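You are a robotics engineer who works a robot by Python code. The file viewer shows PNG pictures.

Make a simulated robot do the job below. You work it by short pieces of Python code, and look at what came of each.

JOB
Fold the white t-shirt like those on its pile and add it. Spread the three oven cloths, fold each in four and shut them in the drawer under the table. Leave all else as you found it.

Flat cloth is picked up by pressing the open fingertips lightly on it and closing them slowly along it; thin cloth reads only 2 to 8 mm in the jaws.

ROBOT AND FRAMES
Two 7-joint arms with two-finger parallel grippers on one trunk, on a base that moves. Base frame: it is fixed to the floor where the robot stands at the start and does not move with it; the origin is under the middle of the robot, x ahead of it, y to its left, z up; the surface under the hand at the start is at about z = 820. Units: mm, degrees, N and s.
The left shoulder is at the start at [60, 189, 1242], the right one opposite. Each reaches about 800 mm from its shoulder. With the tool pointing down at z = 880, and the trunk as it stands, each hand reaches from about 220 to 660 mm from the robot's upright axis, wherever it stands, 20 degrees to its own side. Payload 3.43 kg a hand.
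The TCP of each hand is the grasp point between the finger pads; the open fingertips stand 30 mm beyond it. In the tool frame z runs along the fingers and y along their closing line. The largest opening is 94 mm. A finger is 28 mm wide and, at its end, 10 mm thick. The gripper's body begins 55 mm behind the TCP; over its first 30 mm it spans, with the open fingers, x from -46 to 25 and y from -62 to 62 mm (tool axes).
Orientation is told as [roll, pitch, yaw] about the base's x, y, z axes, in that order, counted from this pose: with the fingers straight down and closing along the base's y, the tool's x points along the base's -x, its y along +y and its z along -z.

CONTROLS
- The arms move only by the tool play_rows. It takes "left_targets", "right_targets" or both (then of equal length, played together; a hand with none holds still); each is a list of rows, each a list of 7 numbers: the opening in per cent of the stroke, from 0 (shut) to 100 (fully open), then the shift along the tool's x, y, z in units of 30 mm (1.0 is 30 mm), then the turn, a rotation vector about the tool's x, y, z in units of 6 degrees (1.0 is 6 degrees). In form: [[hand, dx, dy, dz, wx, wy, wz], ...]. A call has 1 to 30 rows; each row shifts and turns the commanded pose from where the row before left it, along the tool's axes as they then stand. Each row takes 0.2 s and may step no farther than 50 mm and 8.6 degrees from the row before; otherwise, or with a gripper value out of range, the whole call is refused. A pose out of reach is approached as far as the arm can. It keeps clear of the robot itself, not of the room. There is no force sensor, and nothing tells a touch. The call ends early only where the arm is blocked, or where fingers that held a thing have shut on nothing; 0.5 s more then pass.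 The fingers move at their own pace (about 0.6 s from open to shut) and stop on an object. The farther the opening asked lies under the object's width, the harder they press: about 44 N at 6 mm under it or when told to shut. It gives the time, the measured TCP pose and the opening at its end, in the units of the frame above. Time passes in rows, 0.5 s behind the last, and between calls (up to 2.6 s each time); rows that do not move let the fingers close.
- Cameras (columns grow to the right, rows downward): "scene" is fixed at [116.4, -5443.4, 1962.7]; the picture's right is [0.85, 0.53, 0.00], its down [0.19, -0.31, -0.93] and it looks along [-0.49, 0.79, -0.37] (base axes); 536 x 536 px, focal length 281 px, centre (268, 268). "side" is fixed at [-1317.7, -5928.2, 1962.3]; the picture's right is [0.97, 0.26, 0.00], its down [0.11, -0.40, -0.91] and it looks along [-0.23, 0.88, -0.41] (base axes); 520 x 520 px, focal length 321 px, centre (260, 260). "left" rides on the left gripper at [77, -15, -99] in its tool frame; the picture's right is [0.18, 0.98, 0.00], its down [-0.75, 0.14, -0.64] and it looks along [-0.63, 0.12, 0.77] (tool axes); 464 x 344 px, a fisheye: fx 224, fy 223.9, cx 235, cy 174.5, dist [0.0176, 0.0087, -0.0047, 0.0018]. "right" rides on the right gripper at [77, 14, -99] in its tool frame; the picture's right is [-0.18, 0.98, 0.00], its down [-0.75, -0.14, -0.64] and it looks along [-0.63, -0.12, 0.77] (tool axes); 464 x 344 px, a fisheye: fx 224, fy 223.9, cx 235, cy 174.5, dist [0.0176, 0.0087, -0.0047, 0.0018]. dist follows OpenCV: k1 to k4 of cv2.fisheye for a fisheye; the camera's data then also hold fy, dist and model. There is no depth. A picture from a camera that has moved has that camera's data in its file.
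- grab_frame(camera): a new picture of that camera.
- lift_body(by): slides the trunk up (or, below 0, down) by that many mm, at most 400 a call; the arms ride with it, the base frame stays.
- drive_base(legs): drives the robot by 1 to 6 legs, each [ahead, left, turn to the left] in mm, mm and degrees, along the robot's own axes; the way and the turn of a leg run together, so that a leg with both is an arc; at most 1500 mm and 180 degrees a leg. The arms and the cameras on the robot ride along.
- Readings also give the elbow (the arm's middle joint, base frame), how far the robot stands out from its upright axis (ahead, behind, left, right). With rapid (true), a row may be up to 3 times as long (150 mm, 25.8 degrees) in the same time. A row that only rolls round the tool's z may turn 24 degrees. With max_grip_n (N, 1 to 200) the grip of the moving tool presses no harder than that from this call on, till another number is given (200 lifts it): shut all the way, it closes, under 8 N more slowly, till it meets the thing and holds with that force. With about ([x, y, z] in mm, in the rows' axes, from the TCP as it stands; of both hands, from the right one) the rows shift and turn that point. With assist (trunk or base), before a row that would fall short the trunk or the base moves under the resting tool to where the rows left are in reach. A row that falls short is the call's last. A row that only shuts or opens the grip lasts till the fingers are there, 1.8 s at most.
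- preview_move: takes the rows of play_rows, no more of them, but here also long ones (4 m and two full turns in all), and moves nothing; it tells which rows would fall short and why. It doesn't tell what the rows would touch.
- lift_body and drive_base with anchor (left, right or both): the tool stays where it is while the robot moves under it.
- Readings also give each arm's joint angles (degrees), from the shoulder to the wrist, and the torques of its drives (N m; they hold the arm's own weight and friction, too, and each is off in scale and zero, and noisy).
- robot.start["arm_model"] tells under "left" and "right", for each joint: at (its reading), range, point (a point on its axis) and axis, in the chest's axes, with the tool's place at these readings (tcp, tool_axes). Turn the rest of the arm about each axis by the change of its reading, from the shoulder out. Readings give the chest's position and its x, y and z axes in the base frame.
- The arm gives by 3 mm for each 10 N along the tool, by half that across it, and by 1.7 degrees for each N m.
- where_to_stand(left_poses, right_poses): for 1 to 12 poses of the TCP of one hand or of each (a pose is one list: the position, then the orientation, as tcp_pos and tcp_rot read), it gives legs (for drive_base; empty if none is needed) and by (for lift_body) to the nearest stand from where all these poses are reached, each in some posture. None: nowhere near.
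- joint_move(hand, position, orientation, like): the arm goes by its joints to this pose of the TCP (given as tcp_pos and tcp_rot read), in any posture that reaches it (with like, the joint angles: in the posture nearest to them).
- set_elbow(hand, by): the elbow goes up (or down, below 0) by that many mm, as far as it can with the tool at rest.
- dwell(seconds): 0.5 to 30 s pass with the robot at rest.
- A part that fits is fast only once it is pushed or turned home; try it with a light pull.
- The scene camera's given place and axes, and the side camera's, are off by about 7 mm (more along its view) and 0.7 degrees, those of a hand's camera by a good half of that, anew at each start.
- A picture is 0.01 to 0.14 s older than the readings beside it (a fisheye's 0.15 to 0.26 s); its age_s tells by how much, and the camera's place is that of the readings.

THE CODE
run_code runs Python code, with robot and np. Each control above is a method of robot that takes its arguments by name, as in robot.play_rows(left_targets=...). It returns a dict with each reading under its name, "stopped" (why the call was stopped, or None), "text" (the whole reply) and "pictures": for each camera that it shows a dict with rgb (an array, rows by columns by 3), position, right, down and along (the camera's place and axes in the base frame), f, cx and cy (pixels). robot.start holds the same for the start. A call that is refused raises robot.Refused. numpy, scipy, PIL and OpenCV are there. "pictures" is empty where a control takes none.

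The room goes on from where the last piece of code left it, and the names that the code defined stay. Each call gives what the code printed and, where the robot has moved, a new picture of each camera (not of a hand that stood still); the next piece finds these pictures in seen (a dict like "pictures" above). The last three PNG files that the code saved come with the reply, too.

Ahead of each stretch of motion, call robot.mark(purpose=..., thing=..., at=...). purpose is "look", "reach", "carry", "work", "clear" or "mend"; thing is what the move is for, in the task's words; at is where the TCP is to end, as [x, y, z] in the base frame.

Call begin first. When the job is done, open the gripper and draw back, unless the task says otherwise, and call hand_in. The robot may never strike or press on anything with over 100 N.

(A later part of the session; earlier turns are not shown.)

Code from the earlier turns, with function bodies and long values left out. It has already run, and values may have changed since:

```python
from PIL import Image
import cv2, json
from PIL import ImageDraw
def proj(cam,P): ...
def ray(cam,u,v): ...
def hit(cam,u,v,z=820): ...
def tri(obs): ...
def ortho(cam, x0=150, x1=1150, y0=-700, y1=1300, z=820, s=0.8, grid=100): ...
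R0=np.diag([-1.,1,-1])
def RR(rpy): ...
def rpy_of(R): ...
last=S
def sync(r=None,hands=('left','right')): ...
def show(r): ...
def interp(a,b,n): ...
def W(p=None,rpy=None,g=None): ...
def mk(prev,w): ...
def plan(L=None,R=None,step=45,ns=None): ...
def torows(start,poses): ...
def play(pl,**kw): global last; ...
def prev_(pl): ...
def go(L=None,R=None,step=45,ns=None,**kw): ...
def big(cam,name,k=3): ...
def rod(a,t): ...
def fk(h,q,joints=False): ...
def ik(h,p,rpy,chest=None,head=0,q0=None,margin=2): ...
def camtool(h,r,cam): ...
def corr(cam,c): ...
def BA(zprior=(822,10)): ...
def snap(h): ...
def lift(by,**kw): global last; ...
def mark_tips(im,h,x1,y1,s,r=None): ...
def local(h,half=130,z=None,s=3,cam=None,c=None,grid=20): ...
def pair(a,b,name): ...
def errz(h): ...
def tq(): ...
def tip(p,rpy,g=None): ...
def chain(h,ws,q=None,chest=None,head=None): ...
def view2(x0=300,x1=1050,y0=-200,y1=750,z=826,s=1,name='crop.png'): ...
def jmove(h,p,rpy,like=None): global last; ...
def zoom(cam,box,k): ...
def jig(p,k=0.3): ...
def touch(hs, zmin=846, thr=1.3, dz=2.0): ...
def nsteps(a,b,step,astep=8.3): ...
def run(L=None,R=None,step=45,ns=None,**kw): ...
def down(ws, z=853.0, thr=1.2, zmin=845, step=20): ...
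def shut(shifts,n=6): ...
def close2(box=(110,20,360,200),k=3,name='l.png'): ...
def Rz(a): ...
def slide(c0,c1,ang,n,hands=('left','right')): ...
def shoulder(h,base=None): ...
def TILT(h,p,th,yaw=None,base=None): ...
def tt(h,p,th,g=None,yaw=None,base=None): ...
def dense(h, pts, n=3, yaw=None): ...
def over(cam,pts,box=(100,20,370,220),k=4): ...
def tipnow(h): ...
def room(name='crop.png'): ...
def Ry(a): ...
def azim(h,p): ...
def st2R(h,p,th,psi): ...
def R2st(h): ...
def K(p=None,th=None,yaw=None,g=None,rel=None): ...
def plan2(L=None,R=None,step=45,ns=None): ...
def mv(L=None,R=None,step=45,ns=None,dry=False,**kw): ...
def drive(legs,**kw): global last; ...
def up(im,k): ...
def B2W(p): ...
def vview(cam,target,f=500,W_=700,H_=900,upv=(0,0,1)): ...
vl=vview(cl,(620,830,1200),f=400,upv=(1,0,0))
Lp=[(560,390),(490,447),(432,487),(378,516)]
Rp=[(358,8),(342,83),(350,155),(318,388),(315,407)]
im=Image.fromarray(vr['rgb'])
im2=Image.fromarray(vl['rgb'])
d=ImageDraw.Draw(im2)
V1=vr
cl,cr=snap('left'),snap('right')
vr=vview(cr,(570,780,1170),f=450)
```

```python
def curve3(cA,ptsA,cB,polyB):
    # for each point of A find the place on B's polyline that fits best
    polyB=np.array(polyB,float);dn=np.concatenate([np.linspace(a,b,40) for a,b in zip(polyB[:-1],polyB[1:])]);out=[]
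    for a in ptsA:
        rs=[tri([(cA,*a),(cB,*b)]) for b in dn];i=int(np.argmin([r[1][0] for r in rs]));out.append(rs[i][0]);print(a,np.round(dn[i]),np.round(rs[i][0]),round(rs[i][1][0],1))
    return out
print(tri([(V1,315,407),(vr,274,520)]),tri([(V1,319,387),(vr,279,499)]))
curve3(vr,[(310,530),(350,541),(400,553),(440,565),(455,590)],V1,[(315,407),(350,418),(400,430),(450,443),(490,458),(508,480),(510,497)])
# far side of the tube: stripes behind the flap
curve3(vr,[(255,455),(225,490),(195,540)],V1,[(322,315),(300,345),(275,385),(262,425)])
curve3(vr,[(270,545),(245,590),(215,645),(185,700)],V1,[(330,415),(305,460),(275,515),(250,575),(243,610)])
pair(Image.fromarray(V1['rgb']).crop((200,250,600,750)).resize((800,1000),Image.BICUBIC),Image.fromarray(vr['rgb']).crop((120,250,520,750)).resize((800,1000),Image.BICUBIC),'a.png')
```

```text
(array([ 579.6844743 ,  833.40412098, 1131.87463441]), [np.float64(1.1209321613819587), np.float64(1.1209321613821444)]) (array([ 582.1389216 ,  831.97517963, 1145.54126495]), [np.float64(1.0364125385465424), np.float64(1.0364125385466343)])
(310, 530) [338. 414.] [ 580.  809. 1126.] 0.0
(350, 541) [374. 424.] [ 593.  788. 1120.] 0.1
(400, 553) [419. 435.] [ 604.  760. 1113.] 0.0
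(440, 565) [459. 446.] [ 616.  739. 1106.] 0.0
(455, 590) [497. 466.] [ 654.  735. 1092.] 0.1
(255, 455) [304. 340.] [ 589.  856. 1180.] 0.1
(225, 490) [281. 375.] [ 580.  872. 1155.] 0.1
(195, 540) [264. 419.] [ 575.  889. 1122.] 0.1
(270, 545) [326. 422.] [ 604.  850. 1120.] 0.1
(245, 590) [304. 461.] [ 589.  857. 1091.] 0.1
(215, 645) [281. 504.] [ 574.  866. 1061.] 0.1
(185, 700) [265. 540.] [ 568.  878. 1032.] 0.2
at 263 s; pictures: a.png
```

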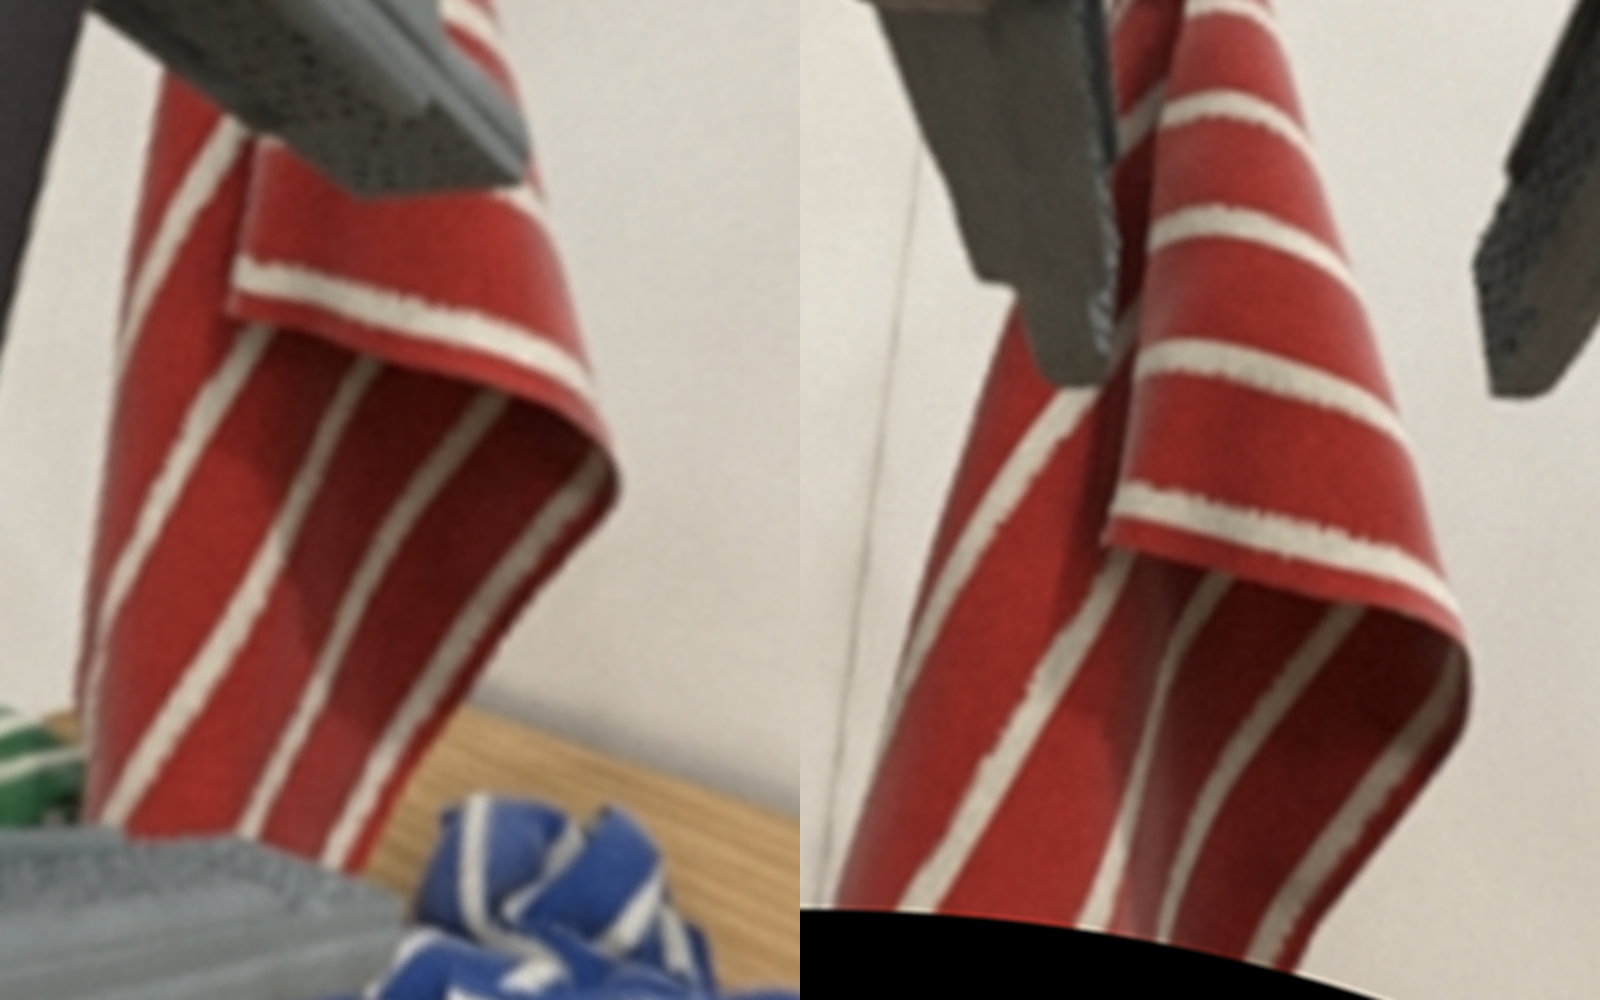

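```python
def HR(az,th,roll=0): return Rz(az)@Ry(-th)@Rz(roll)@R0
def uv2(a): return np.array([np.cos(np.radians(a)),np.sin(np.radians(a)),0])
G=np.array([599,811,1149.])
def path(az,back=85,th=82):
    u=HR(az,th)[:,2]
    return [tip((478,790,1152),HR(0,81),50),tip(G-back*u,HR(az,th),40),tip(G,HR(az,th),40)]
for az in(-25,-35):
    ws=path(az);chain('right',ws);prev_(plan(R=ws,step=30))
print(last['left_elbow'],last['right_elbow'])
```

```text
right [ 448.  790. 1157.] [  0. -81.   0.] 0.0 [-54.  10.  49. 110.  58. -75.  -9.]
right [ 496.  859. 1165.] [  0. -82. -25.] 0.0 [-58.  36.  31.  79.  90. -81. -34.]
right [ 572.  824. 1153.] [  0. -82. -25.] 0.0 [-47.  40.  30.  75.  82. -74. -35.]
10 rows: every row is in reach
right [ 448.  790. 1157.] [  0. -81.   0.] 0.0 [-54.  10.  49. 110.  58. -75.  -9.]
right [ 506.  876. 1165.] [  0. -82. -35.] 0.0 [-58.  47.  24.  67.  99. -88. -43.]
right [ 575.  828. 1153.] [  0. -82. -35.] 0.0 [-48.  48.  24.  66.  92. -81. -42.]
11 rows: every row is in reach
[148.1, 937.2, 1554.1] [226.9, 631.1, 1460.2]
at 263 s; pictures: scene, side
```

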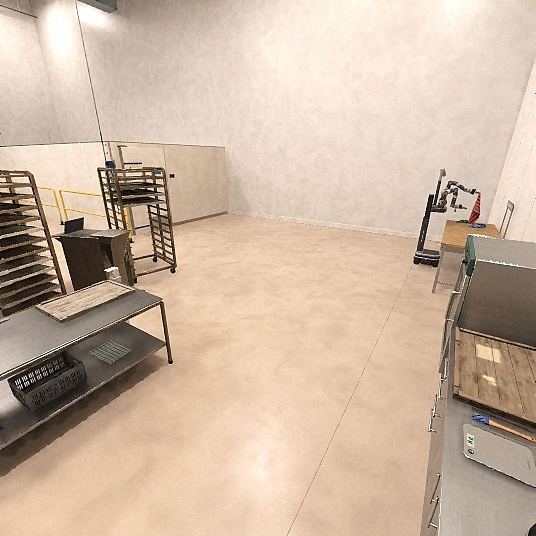

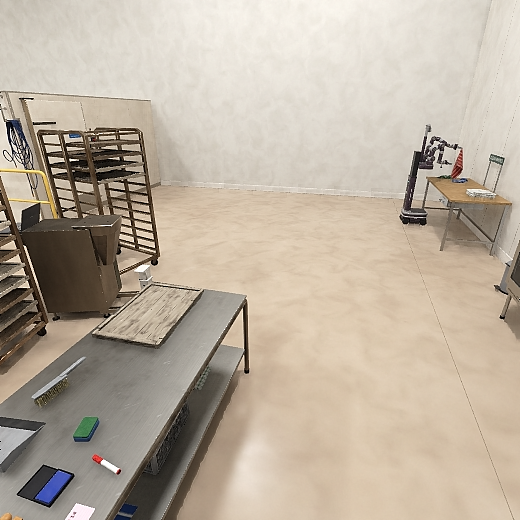

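```python
V2=vr
az=-30;u=HR(az,82)[:,2]
run(R=[tip((485,800,1152),HR(-3,81),50),tip(G-72*u,HR(az,82),42)],step=30)
cr=snap('right');vr=vview(cr,(585,830,1160),f=420,H_=700)
def dots(vc,pts,col='yellow'):
    im=Image.fromarray(vc['rgb']);d=ImageDraw.Draw(im)
    for p in pts:
        a,b=proj(vc,np.array(p,float));d.ellipse([a-2,b-2,a+2,b+2],fill=col)
    return im
def jawpts(p,Rm,w):
    return [np.array(p)+sy*w/2*Rm[:,1]+sx*14*Rm[:,0]-k*Rm[:,2] for sy in(-1,1) for sx in(-1,1) for k in(0,)]
pair(up(cr['rgb'],2),dots(vr,[(580,833,1132),(580,809,1126),(593,788,1120),(604,760,1113)]+jawpts(G,HR(az,82),40)),'a.png')
```

```text
8 rows: every row is in reach
t 265.3 stopped None base [32.0, 759.8, 1.8] trunk [-813.0, 177.0]
  left [591.5, 837.3, 1414.7] [80.0, 0.0, -102.9] gap 2.2 err [ 0.2  2.4 -0.5] q [-14.5, 5.2, -0.1, 114.4, -0.5, -19.5, -89.7]
  right [511.6, 862.6, 1163.1] [-1.4, -82.0, -28.8] gap 39.0 err [ 0.1  1.1 -0.1] q [-56.9, 39.8, 30.4, 71.6, 94.1, -83.1, -38.6]
at 266 s; pictures: scene, right, side, a.png
```

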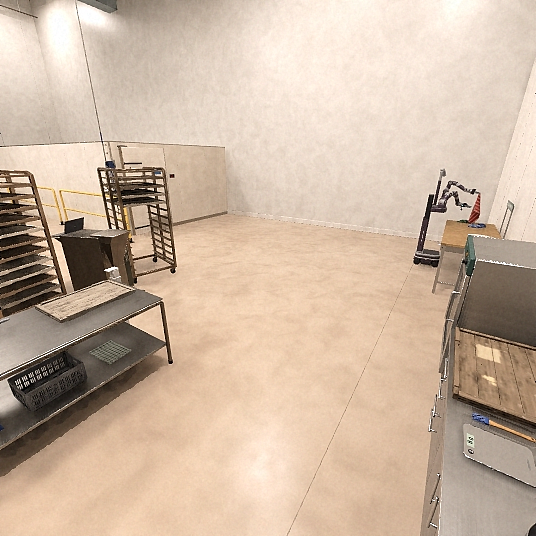

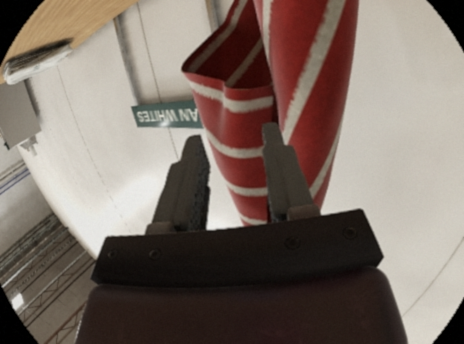

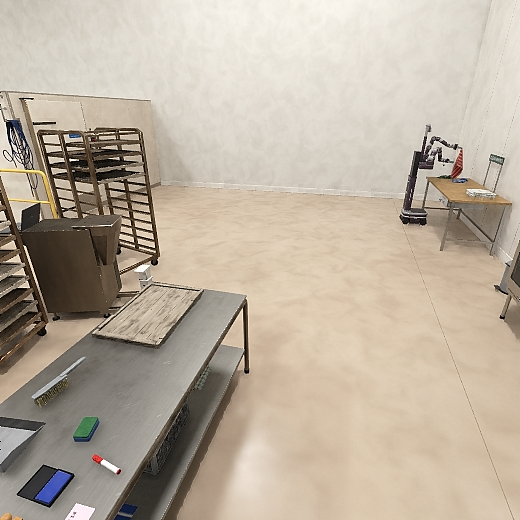

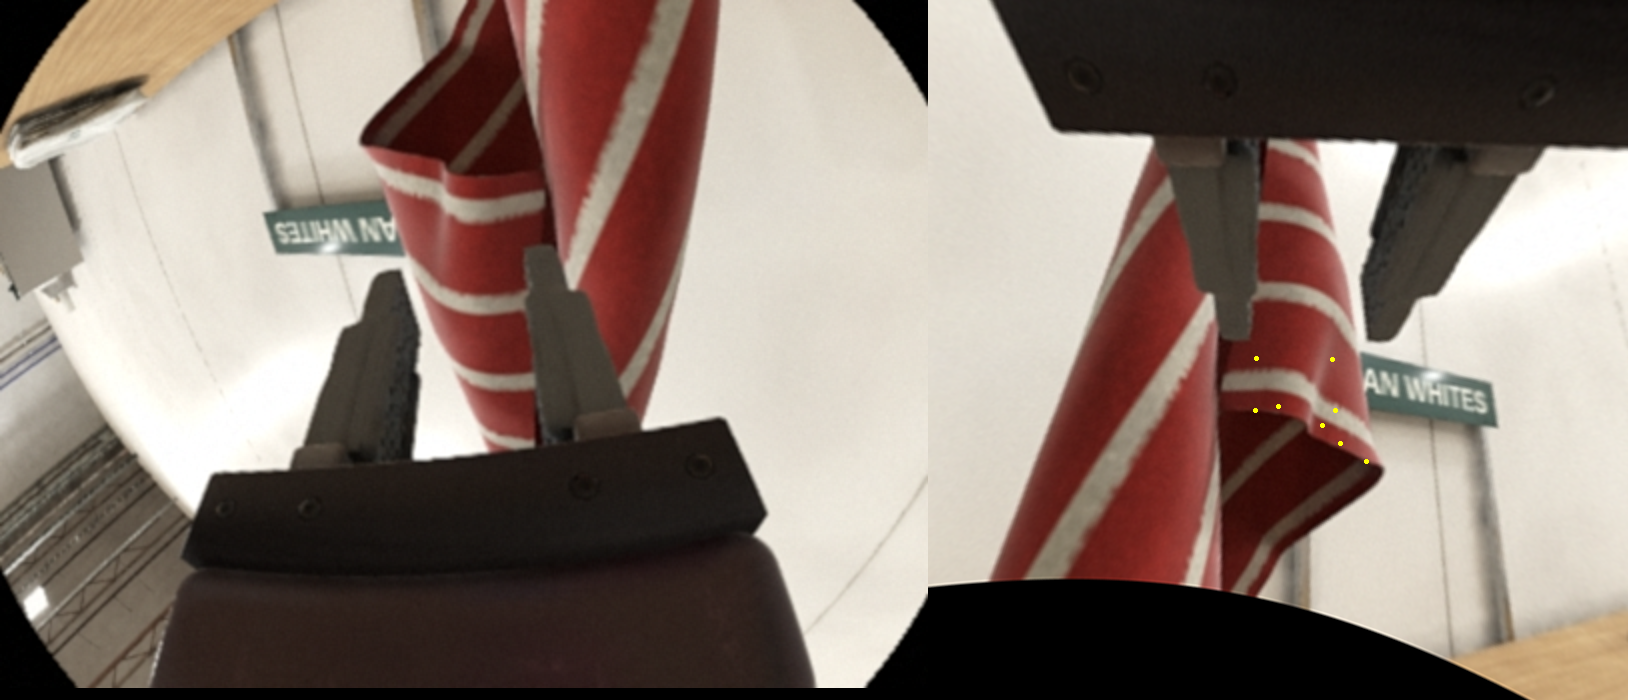

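```python
V3=vr;print(V1['position'],V2['position'],V3['position'])
d=ray(V3,294,406)
for s in (170,180,190,200,210,220): 
    p=V3['position']+s*d;print(s,np.round(p),np.round(proj(V2,p)),np.round(proj(V1,p)),round(np.linalg.norm(p-tipnow('left'))))
print('edge');curve3(V3,[(330,410),(360,414),(378,420),(385,432),(410,443),(440,458)],V2,[(274,520),(310,530),(350,541),(400,553),(440,565),(455,590)])
print('stripe a');curve3(V3,[(275,310),(240,370),(200,430),(160,490),(125,555)],V2,[(265,440),(255,455),(225,490),(195,540),(180,575)])
print('stripe b');curve3(V3,[(290,470),(280,520),(268,570)],V2,[(278,535),(270,545),(245,590),(215,645),(185,700)])
pair(zoom(V2,(150,330,450,660),3),zoom(V3,(180,230,480,560),3),'a.png')
```

```text
[ 338.69549786  538.04963771 1124.41953425] [ 332.52704855  693.75944189 1090.83189673] [ 426.97180871  929.40706295 1097.41872099]
170 [ 579.  860. 1129.] [237. 528.] [290. 409.] 285
180 [ 588.  856. 1131.] [250. 526.] [303. 407.] 282
190 [ 597.  852. 1133.] [263. 525.] [316. 404.] 279
200 [ 606.  848. 1135.] [275. 523.] [329. 402.] 276
210 [ 615.  844. 1137.] [286. 522.] [342. 400.] 274
220 [ 624.  840. 1139.] [297. 521.] [354. 397.] 271
edge
(330, 410) [286. 523.] [ 596.  834. 1133.] 0.1
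(360, 414) [291. 525.] [ 585.  825. 1130.] 0.0
(378, 420) [301. 527.] [ 582.  817. 1128.] 0.0
(385, 432) [325. 534.] [ 593.  805. 1125.] 0.0
(410, 443) [348. 540.] [ 593.  790. 1120.] 0.0
(440, 458) [388. 550.] [ 597.  766. 1114.] 0.0
stripe a
(275, 310) [247. 465.] [ 593.  865. 1175.] 0.0
(240, 370) [213. 511.] [ 582.  882. 1142.] 0.2
(200, 430) [192. 548.] [ 581.  895. 1118.] 0.1
(160, 490) [180. 575.] [ 584.  905. 1099.] 1.6
(125, 555) [180. 575.] [ 587.  910. 1090.] 11.5
stripe b
(290, 470) [258. 567.] [ 596.  853. 1106.] 0.0
(280, 520) [240. 598.] [ 588.  860. 1087.] 0.2
(268, 570) [226. 625.] [ 583.  866. 1071.] 0.1
at 266 s; pictures: a.png
```

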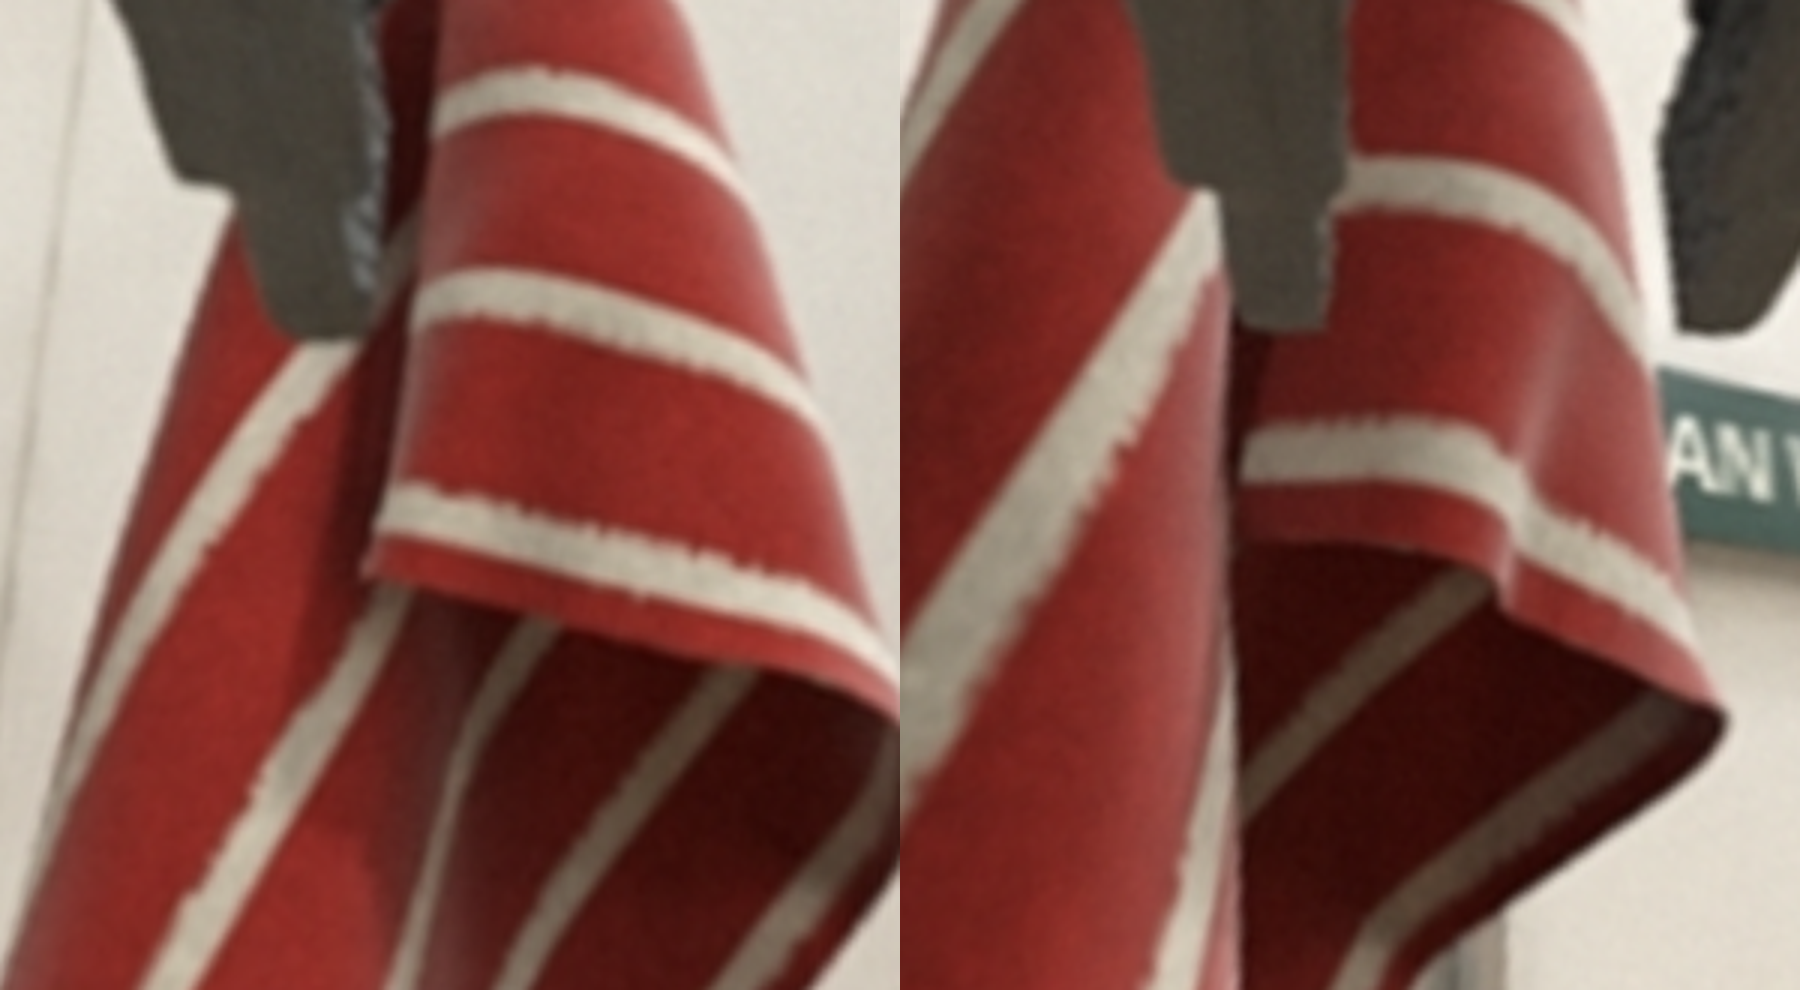

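```python
G=np.array([599.7,826.9,1166]);RG=HR(5,130,90);u=RG[:,2]
ws=[tip((530,832,1135),HR(-10,105,45),55),tip(G-70*u,RG,66)]
chain('right',ws+[tip(G,RG)]);prev_(plan(R=ws+[tip(G,RG)],step=30))
```

```text
right [ 501.  837. 1127.] [-111.  -43.   95.] 0.0 [ -53.   46.   39.   83.   63. -100.  -56.]
right [ 523.  820. 1102.] [-130.    0.   95.] 0.0 [ -39.   53.   74.   32.   29. -113. -103.]
right [ 577.  825. 1147.] [-130.    0.   95.] 0.0 [ -35.   50.   70.   32.   24. -105. -105.]
16 rows: every row is in reach
at 266 s; pictures: scene, side
```

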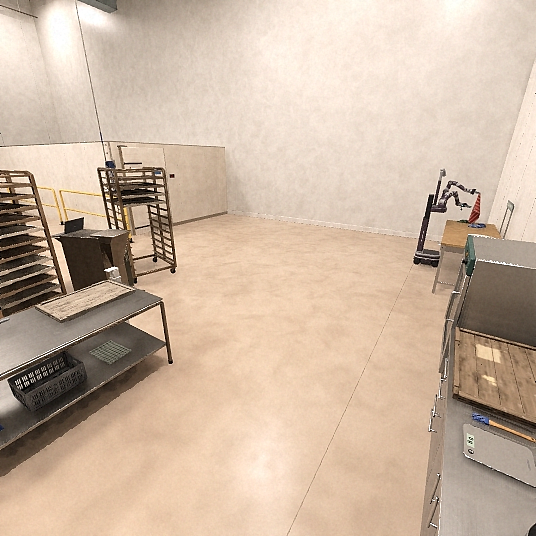

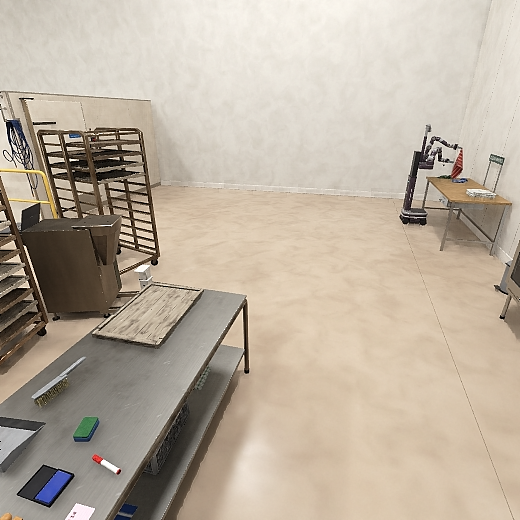

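```python
G=np.array([601.3,827,1168]);RG=HR(5,126,90);u=RG[:,2]
robot.mark(purpose='reach',thing='red oven cloth',at=[float(x) for x in G-30*u])
run(R=[tip((532,832,1140),HR(-10,104,45),58),tip(G-62*u,RG,70)],step=30)
cr=snap('right');vr=vview(cr,(595,830,1150),f=420,H_=700)
pair(up(cr['rgb'],2),dots(vr,[(600,850,1134),(596,834,1133),(585,825,1130),(582,817,1128)]+jawpts(G,RG,66)),'a.png')
```

```text
13 rows: every row is in reach
t 269.6 stopped None base [32.0, 759.8, 1.8] trunk [-813.0, 177.0]
  left [592.3, 837.5, 1414.4] [80.0, 0.0, -102.8] gap 2.2 err [ 1.   2.6 -0.8] q [-14.4, 5.8, -1.4, 115.2, -0.5, -19.7, -89.6]
  right [528.1, 821.7, 1113.9] [-126.1, 0.4, 94.9] gap 64.1 err [ 0.9  1.2 -0. ] q [-39.6, 51.1, 60.6, 55.4, 32.0, -115.5, -98.8]
at 270 s; pictures: scene, right, side, a.png
```

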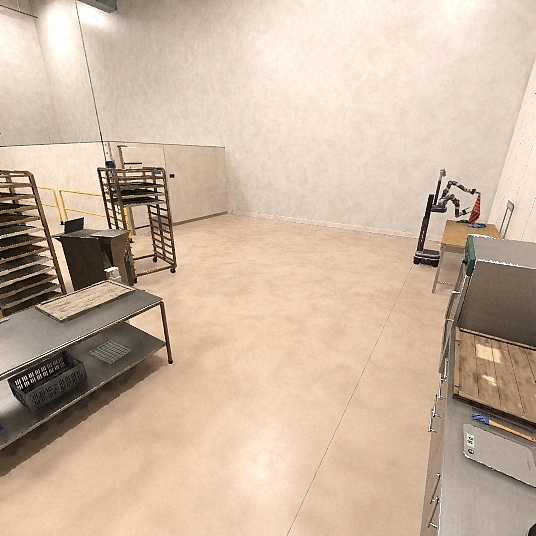

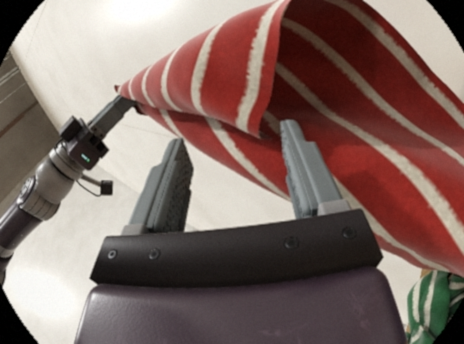

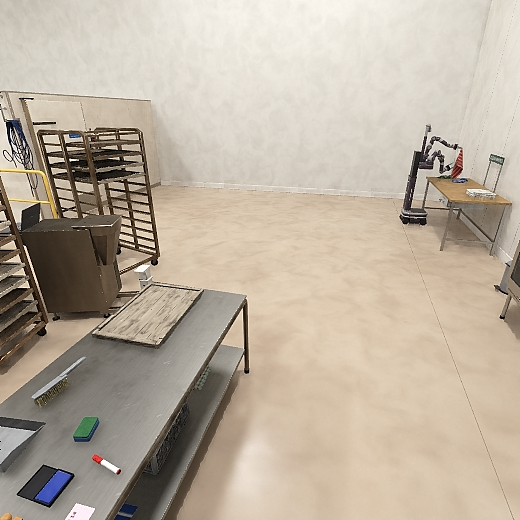

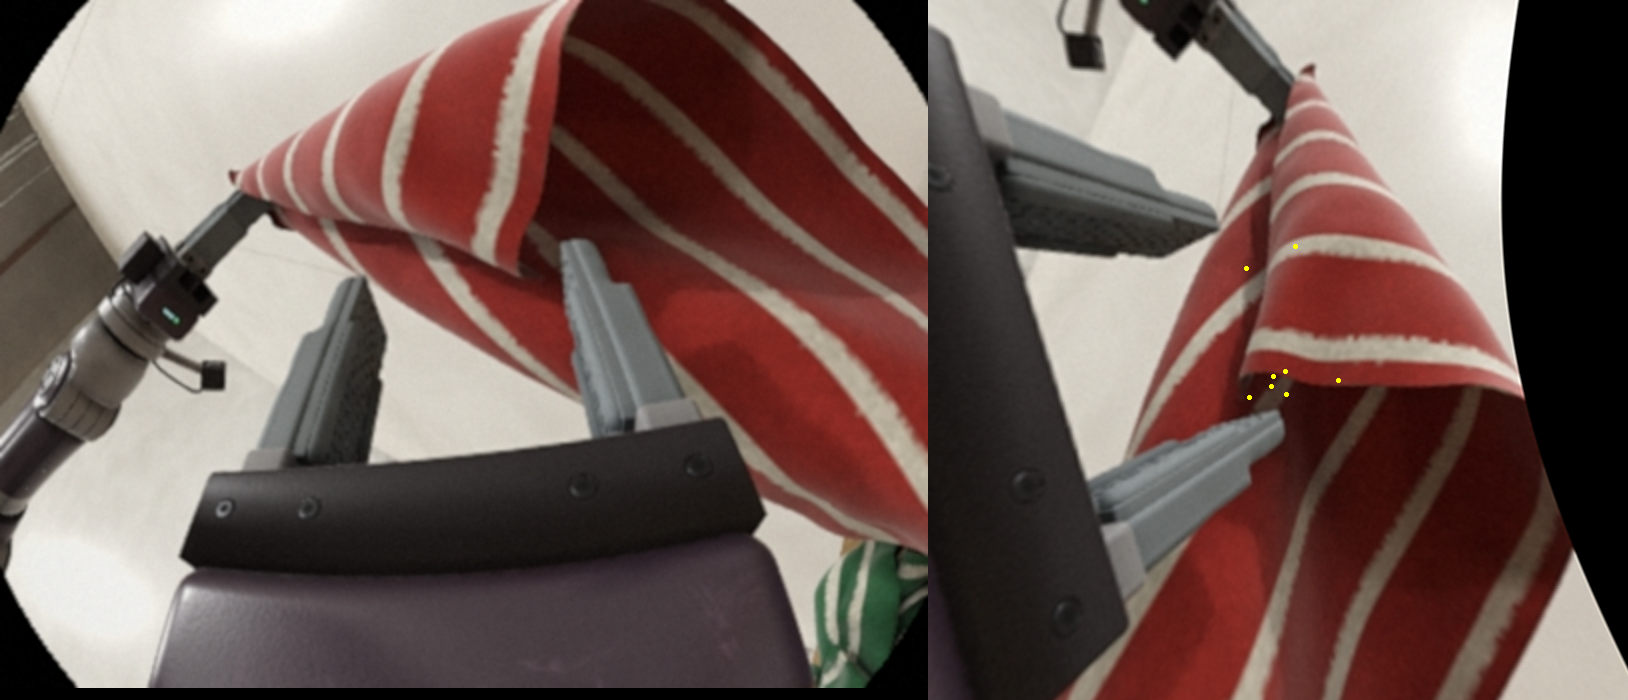

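```python
V4=vr
G2=G+np.array([-2,2,0])
run(R=[tip(G2,RG,70)],step=20)
c1=snap('right')
vup=np.array([-np.sin(np.radians(36)),0,np.cos(np.radians(36))])
pair(up(c1['rgb'],2),Image.fromarray(vview(c1,(595,830,1150),f=420,H_=700)['rgb']),'a.png')
```

```text
4 rows: every row is in reach
t 271.0 stopped None base [32.0, 759.8, 1.8] trunk [-813.0, 177.0]
  left [592.3, 837.3, 1414.5] [79.9, 0.0, -102.8] gap 2.2 err [ 1.   2.4 -0.7] q [-14.4, 5.8, -1.7, 115.1, -0.5, -19.3, -89.6]
  right [576.0, 828.1, 1150.3] [-126.1, 0.3, 94.9] gap 64.1 err [ 0.9  1.2 -0.1] q [-35.7, 46.3, 63.0, 47.0, 26.6, -105.5, -103.3]
at 271 s; pictures: scene, right, side, a.png
```

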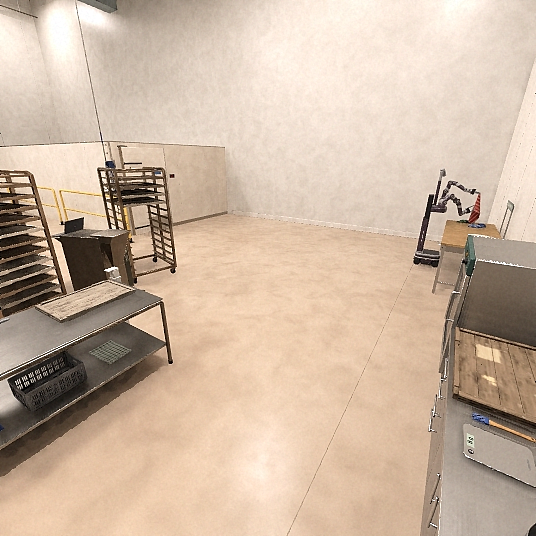

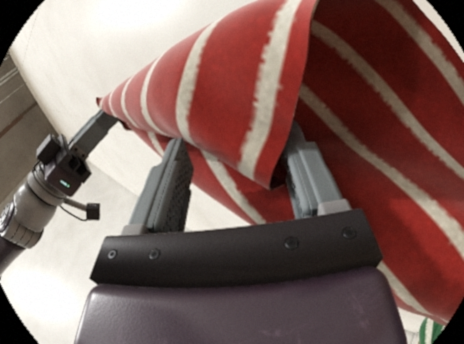

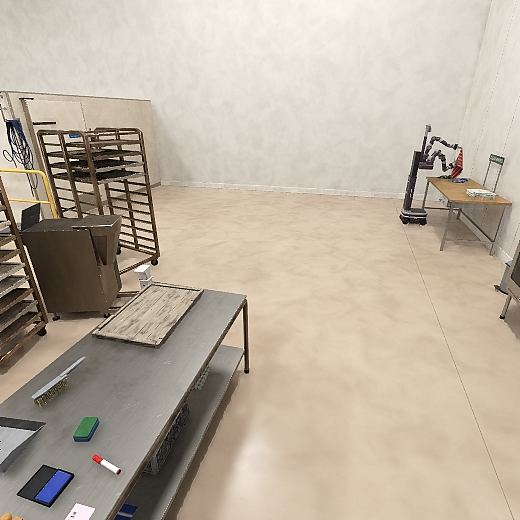

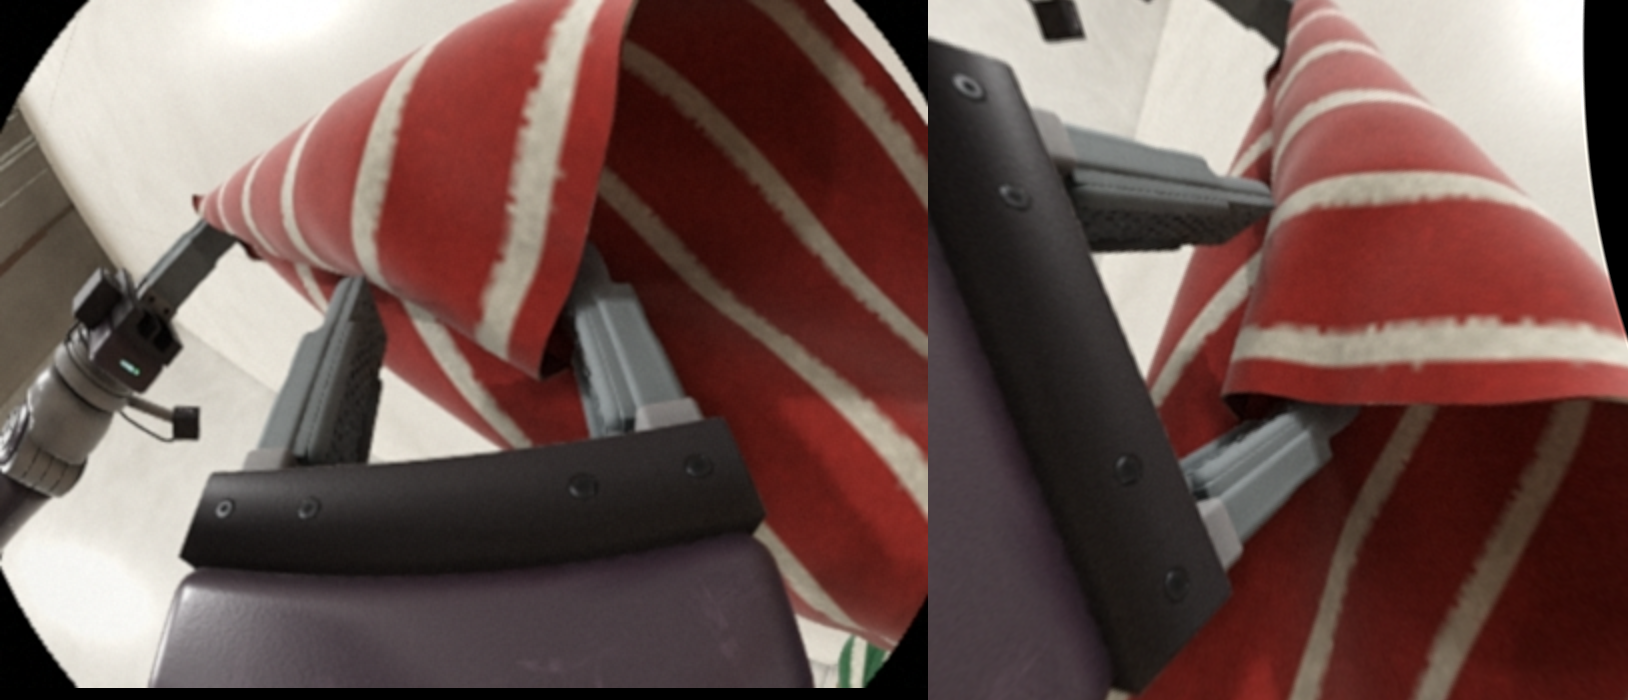

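```python
go(R=[tip(G2-5*vup,RG,0)],ns=[6])
c1=snap('right')
pair(up(c1['rgb'],2),Image.fromarray(vview(c1,(595,830,1150),f=420,H_=700)['rgb']),'a.png')
```

```text
t 287.6 stopped None base [32.0, 759.8, 1.8] trunk [-813.0, 177.0]
  left [592.3, 837.4, 1414.3] [79.9, 0.0, -102.8] gap 2.2 err [ 1.   2.5 -0.9] q [-14.4, 5.9, -1.6, 115.1, -0.5, -19.4, -89.6]
  right [578.8, 828.2, 1146.1] [-125.9, -0.1, 95.0] gap 6.4 err [ 0.7  1.3 -0.2] q [-35.6, 47.6, 62.4, 46.2, 26.8, -105.2, -102.8]
at 288 s; pictures: scene, right, side, a.png
```

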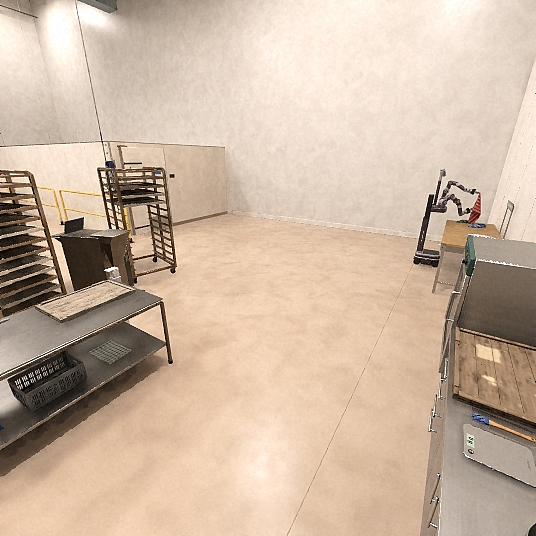

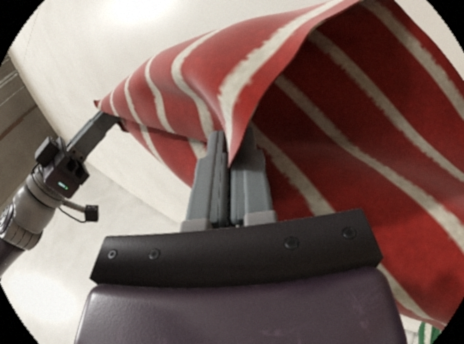

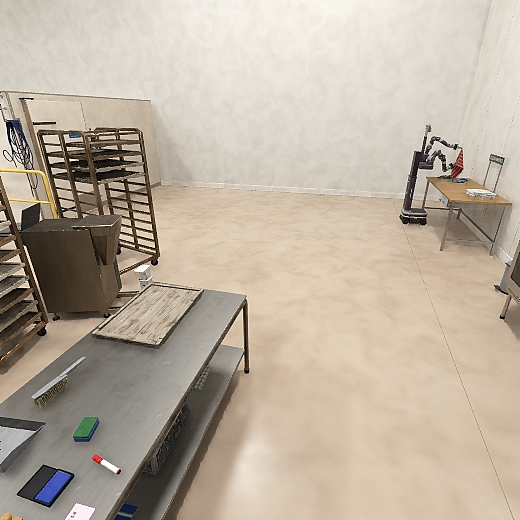

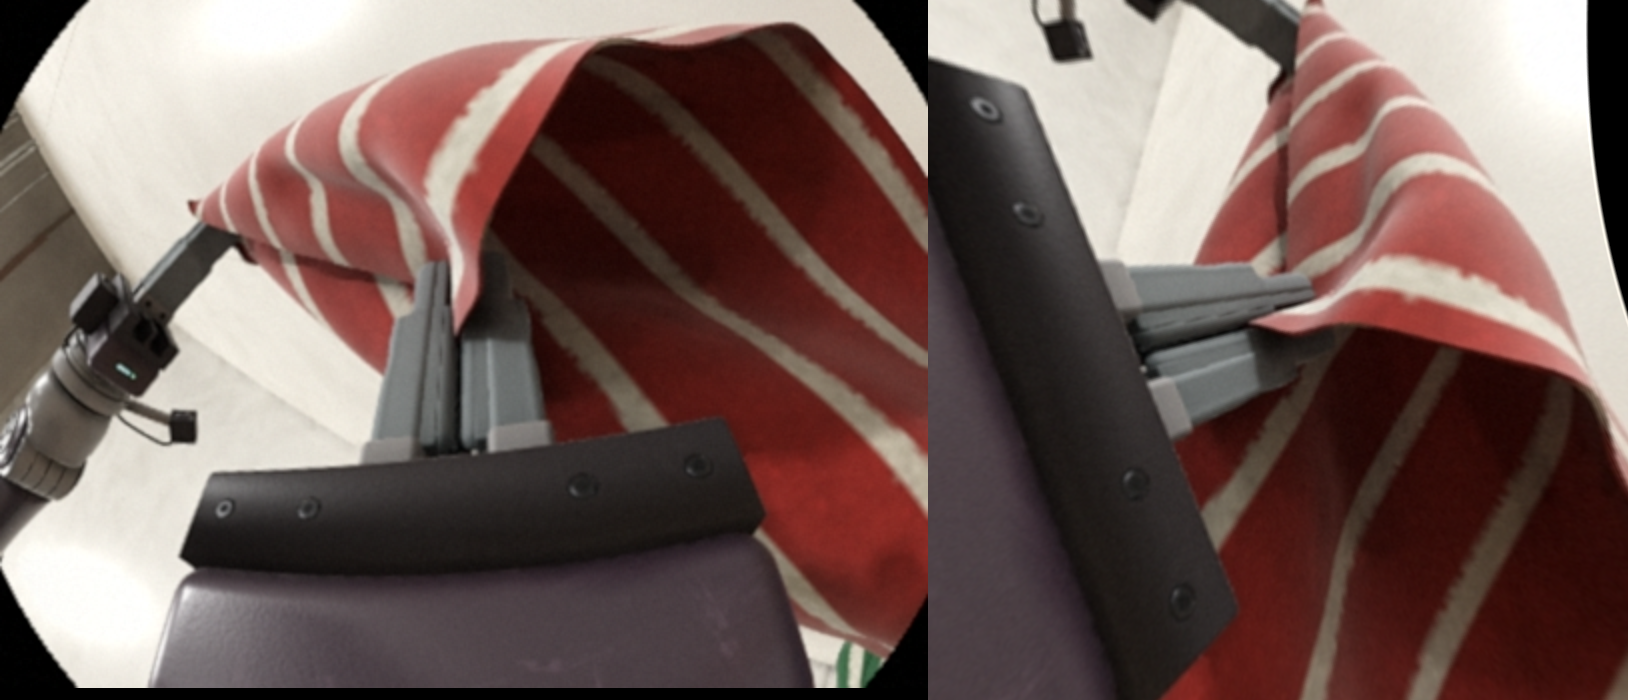

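```python
print(last['text'][:500])
def T3(p,az,th,roll,g=None): return tip(p,HR(az,th,roll),g)
Ls=[(612,845,1420),(595,870,1440),(585,885,1455),(580,890,1460)]
ang=[20,45,70,90];Rs=[]
for l,a in zip(Ls,ang):
    a=np.radians(a);dx=-35*np.sin(2*a) if a>0.5 else -45
    r=np.sqrt(243**2-dx**2);Rs.append(np.array(l)+[dx,-r*np.sin(a),-r*np.cos(a)])
print(np.round(Rs))
L=[T3(p,az,80,-90) for p,az in zip(Ls,(-14,-18,-23,-28))]
R=[T3(p,az,th,90) for p,az,th in zip(Rs,(12,20,28,32),(114,100,88,82))]
chain('right',R);chain('left',L)
robot.mark(purpose='work',thing='red oven cloth',at=[float(x) for x in Rs[-1]])
run(L=L[:2],R=R[:2],step=30)
cl,cr=snap('left'),snap('right')
pair(up(cl['rgb'],2),up(cr['rgb'],2),'a.png');room()
```

```text
t: 287.6
left_tcp_pos: [592.3, 837.4, 1414.3]
left_tcp_rot: [79.9, 0.0, -102.8]
left_finger_gap: 2.2
left_joint angles: [-14.4, 5.9, -1.6, 115.1, -0.5, -19.4, -89.6]
left_joint torques: [0.23, -10.03, -8.4, -6.53, -0.08, -1.35, -0.03]
left_elbow: [147.1, 936.8, 1552.9]
right_tcp_pos: [578.8, 828.2, 1146.1]
right_tcp_rot: [-125.9, -0.1, 95.0]
right_finger_gap: 6.4
right_joint angles: [-35.6, 47.6, 62.4, 46.2, 26.8, -105.2, -102.8]
right_joint torques: [0.68, -13.47, -8.02, -4.19, -0.27, -0.79, 0.
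[[ 567.  763. 1196.]
 [ 560.  700. 1270.]
 [ 563.  658. 1372.]
 [ 580.  647. 1460.]]
right [ 540.  758. 1183.] [-114.   -0.  102.] 0.0 [ -28.   18.   71.   79.   16. -103.  -94.]
right [ 532.  690. 1265.] [-100.    0.  110.] 0.0 [ -9.  -9.  60. 108.  -9. -79. -87.]
right [ 536.  644. 1373.] [-88.  -0. 118.] 0.0 [  7. -16.  32. 115. -46. -50. -58.]
right [ 555.  631. 1464.] [-82.  -0. 122.] 0.0 [ 11. -10.  15. 104. -80. -42. -21.]
left [ 583.  852. 1425.] [  80.    0. -104.] 0.0 [-11.   4.  -3. 116. -16. -18. -76.]
left [ 567.  879. 1445.] [  80.   -0. -108.] 0.0 [ -3.   2.  -7. 119. -51. -21. -44.]
left [ 558.  897. 1460.] [  80.    0. -113.] 0.0 [  3.   2.  -9. 118. -72. -29. -25.]
left [ 554.  904. 1465.] [  80.   -0. -118.] 0.0 [  8.   4. -10. 116. -80. -38. -20.]
7 rows: every row is in reach
t 291.6 stopped None base [32.0, 759.8, 1.8] trunk [-813.0, 177.0]
  left [566.5, 880.7, 1445.1] [80.2, -0.2, -107.8] gap 2.2 err [-0.4  1.6 -0.1] q [-3.4, 0.4, -3.7, 117.7, -49.3, -21.3, -45.4]
  right [532.5, 690.7, 1265.1] [-99.9, 0.2, 110.0] gap 6.2 err [0.3 0.8 0.3] q [-9.4, -8.0, 58.8, 109.0, -8.8, -80.0, -87.1]
at 293 s; pictures: scene, right, left, side, a.png, crop.png
```

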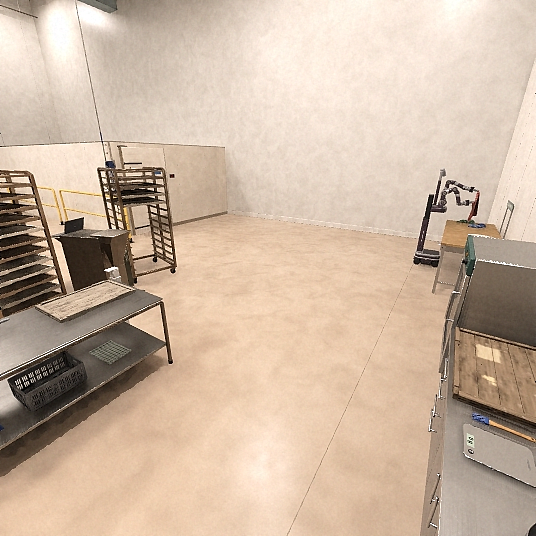

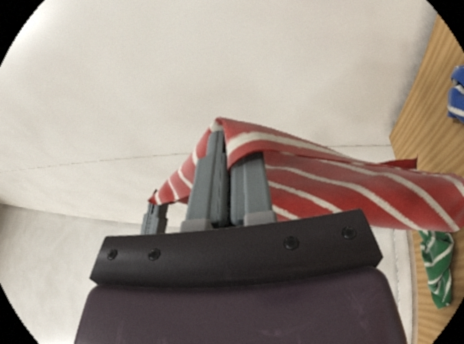

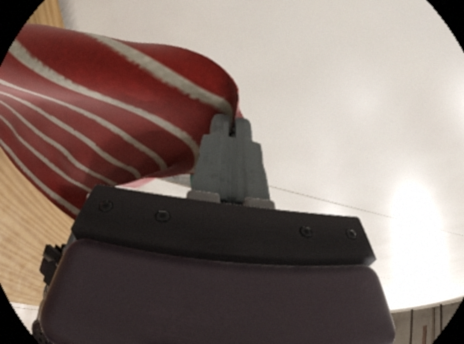

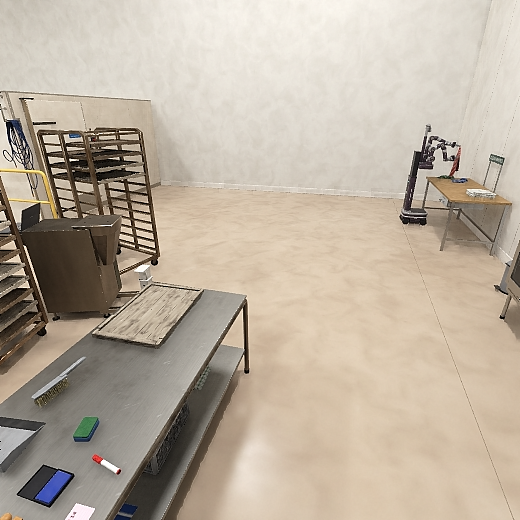

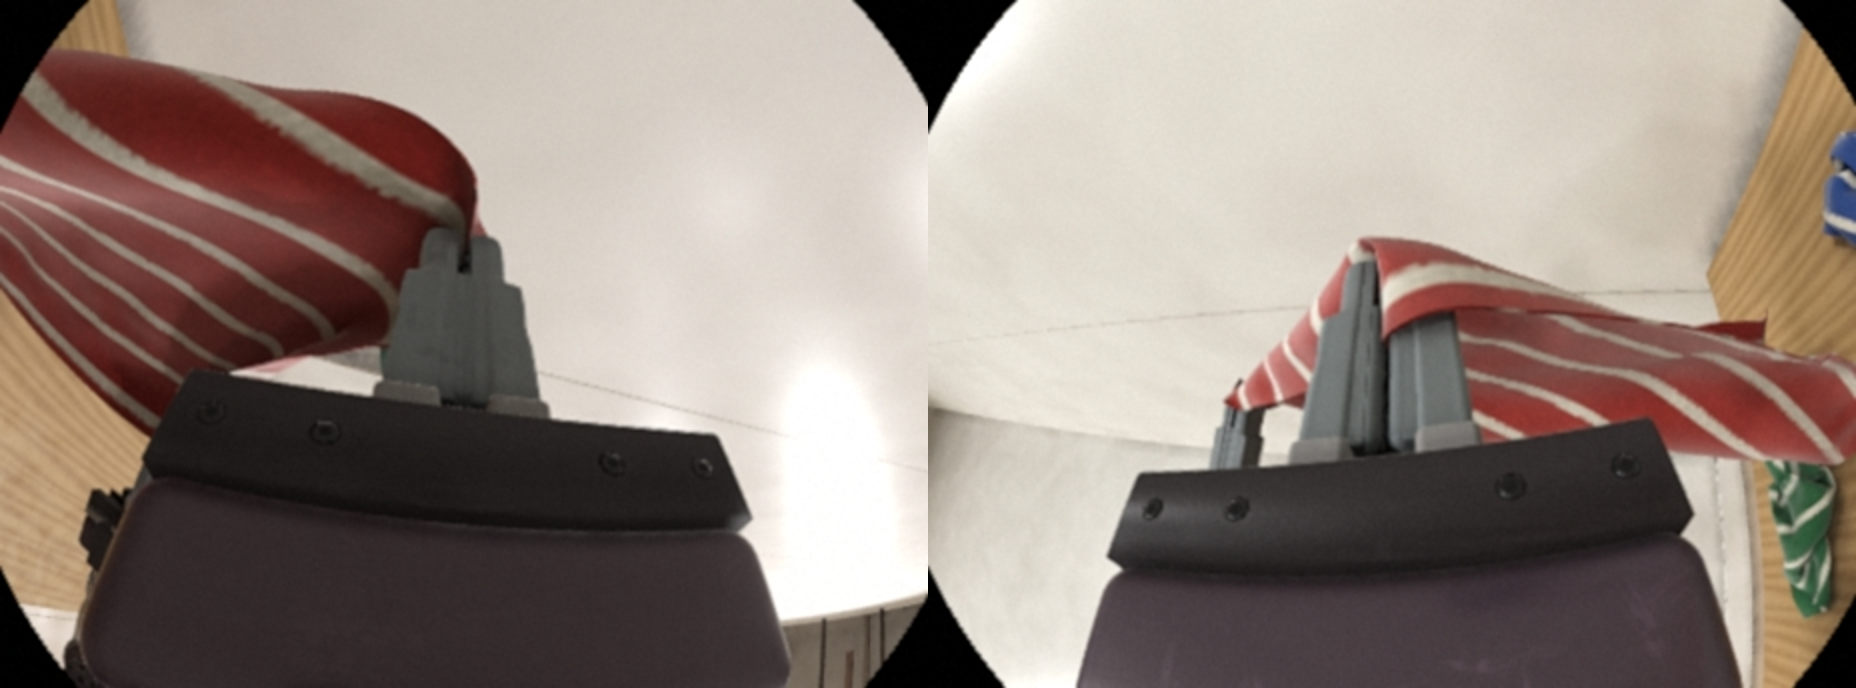

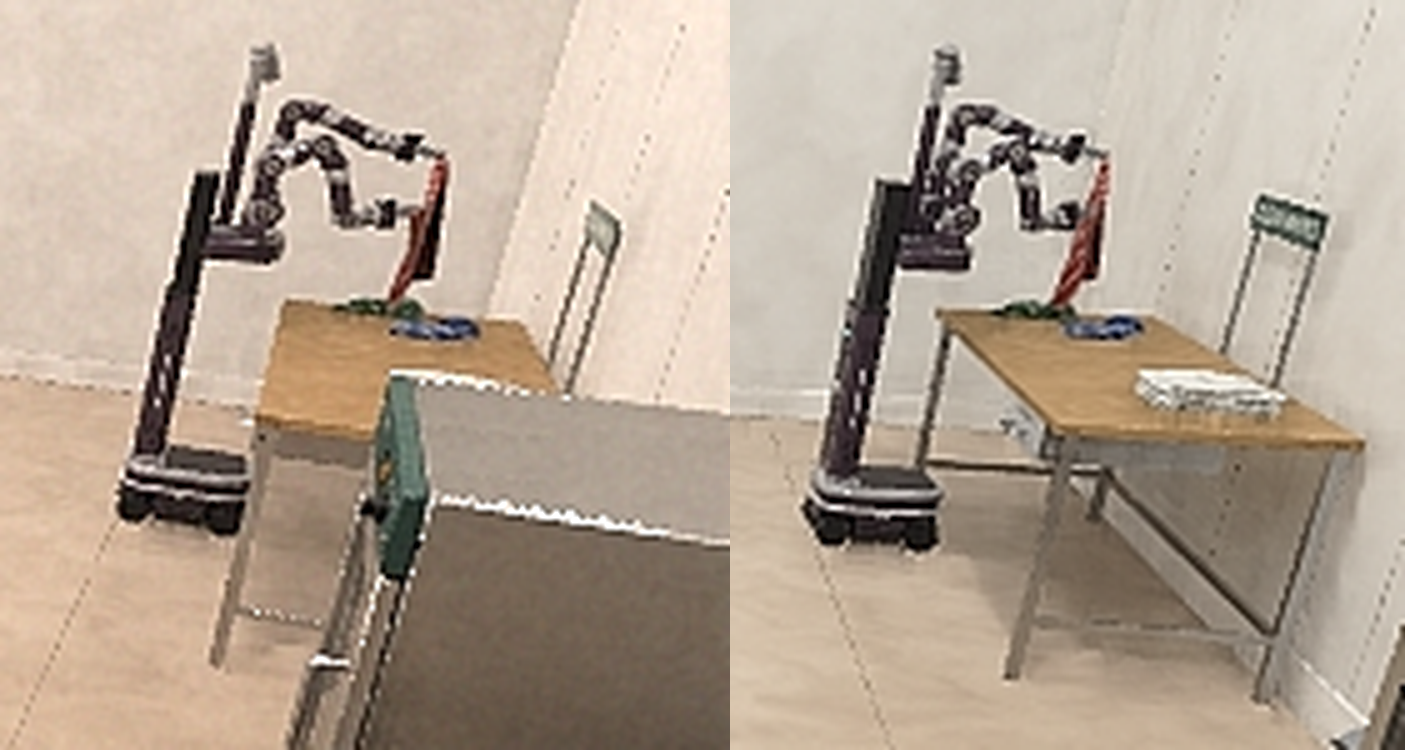

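```python
L=[T3((585,885,1450),-20,82,-90),T3((590,890,1450),-22,84,-90)]
R=[T3((565,662,1366),24,90,90),T3((590,647,1450),26,84,90)]
run(L=L,R=R,step=30)
cl,cr=snap('left'),snap('right')
pair(up(cl['rgb'],2),up(cr['rgb'],2),'a.png');room()
```

```text
8 rows: every row is in reach
t 297.2 stopped None base [32.0, 759.8, 1.8] trunk [-813.0, 177.0]
  left [561.8, 902.3, 1453.0] [84.2, 0.1, -112.1] gap 2.1 err [-0.5  1.1 -0.1] q [3.9, -3.5, 4.9, 114.5, -57.7, -33.2, -40.3]
  right [563.5, 635.0, 1453.7] [-83.9, 0.1, 116.2] gap 6.4 err [0.3 1.1 0.6] q [7.4, -5.5, 7.0, 113.8, -63.1, -36.1, -36.0]
at 299 s; pictures: scene, right, left, side, a.png, crop.png
```

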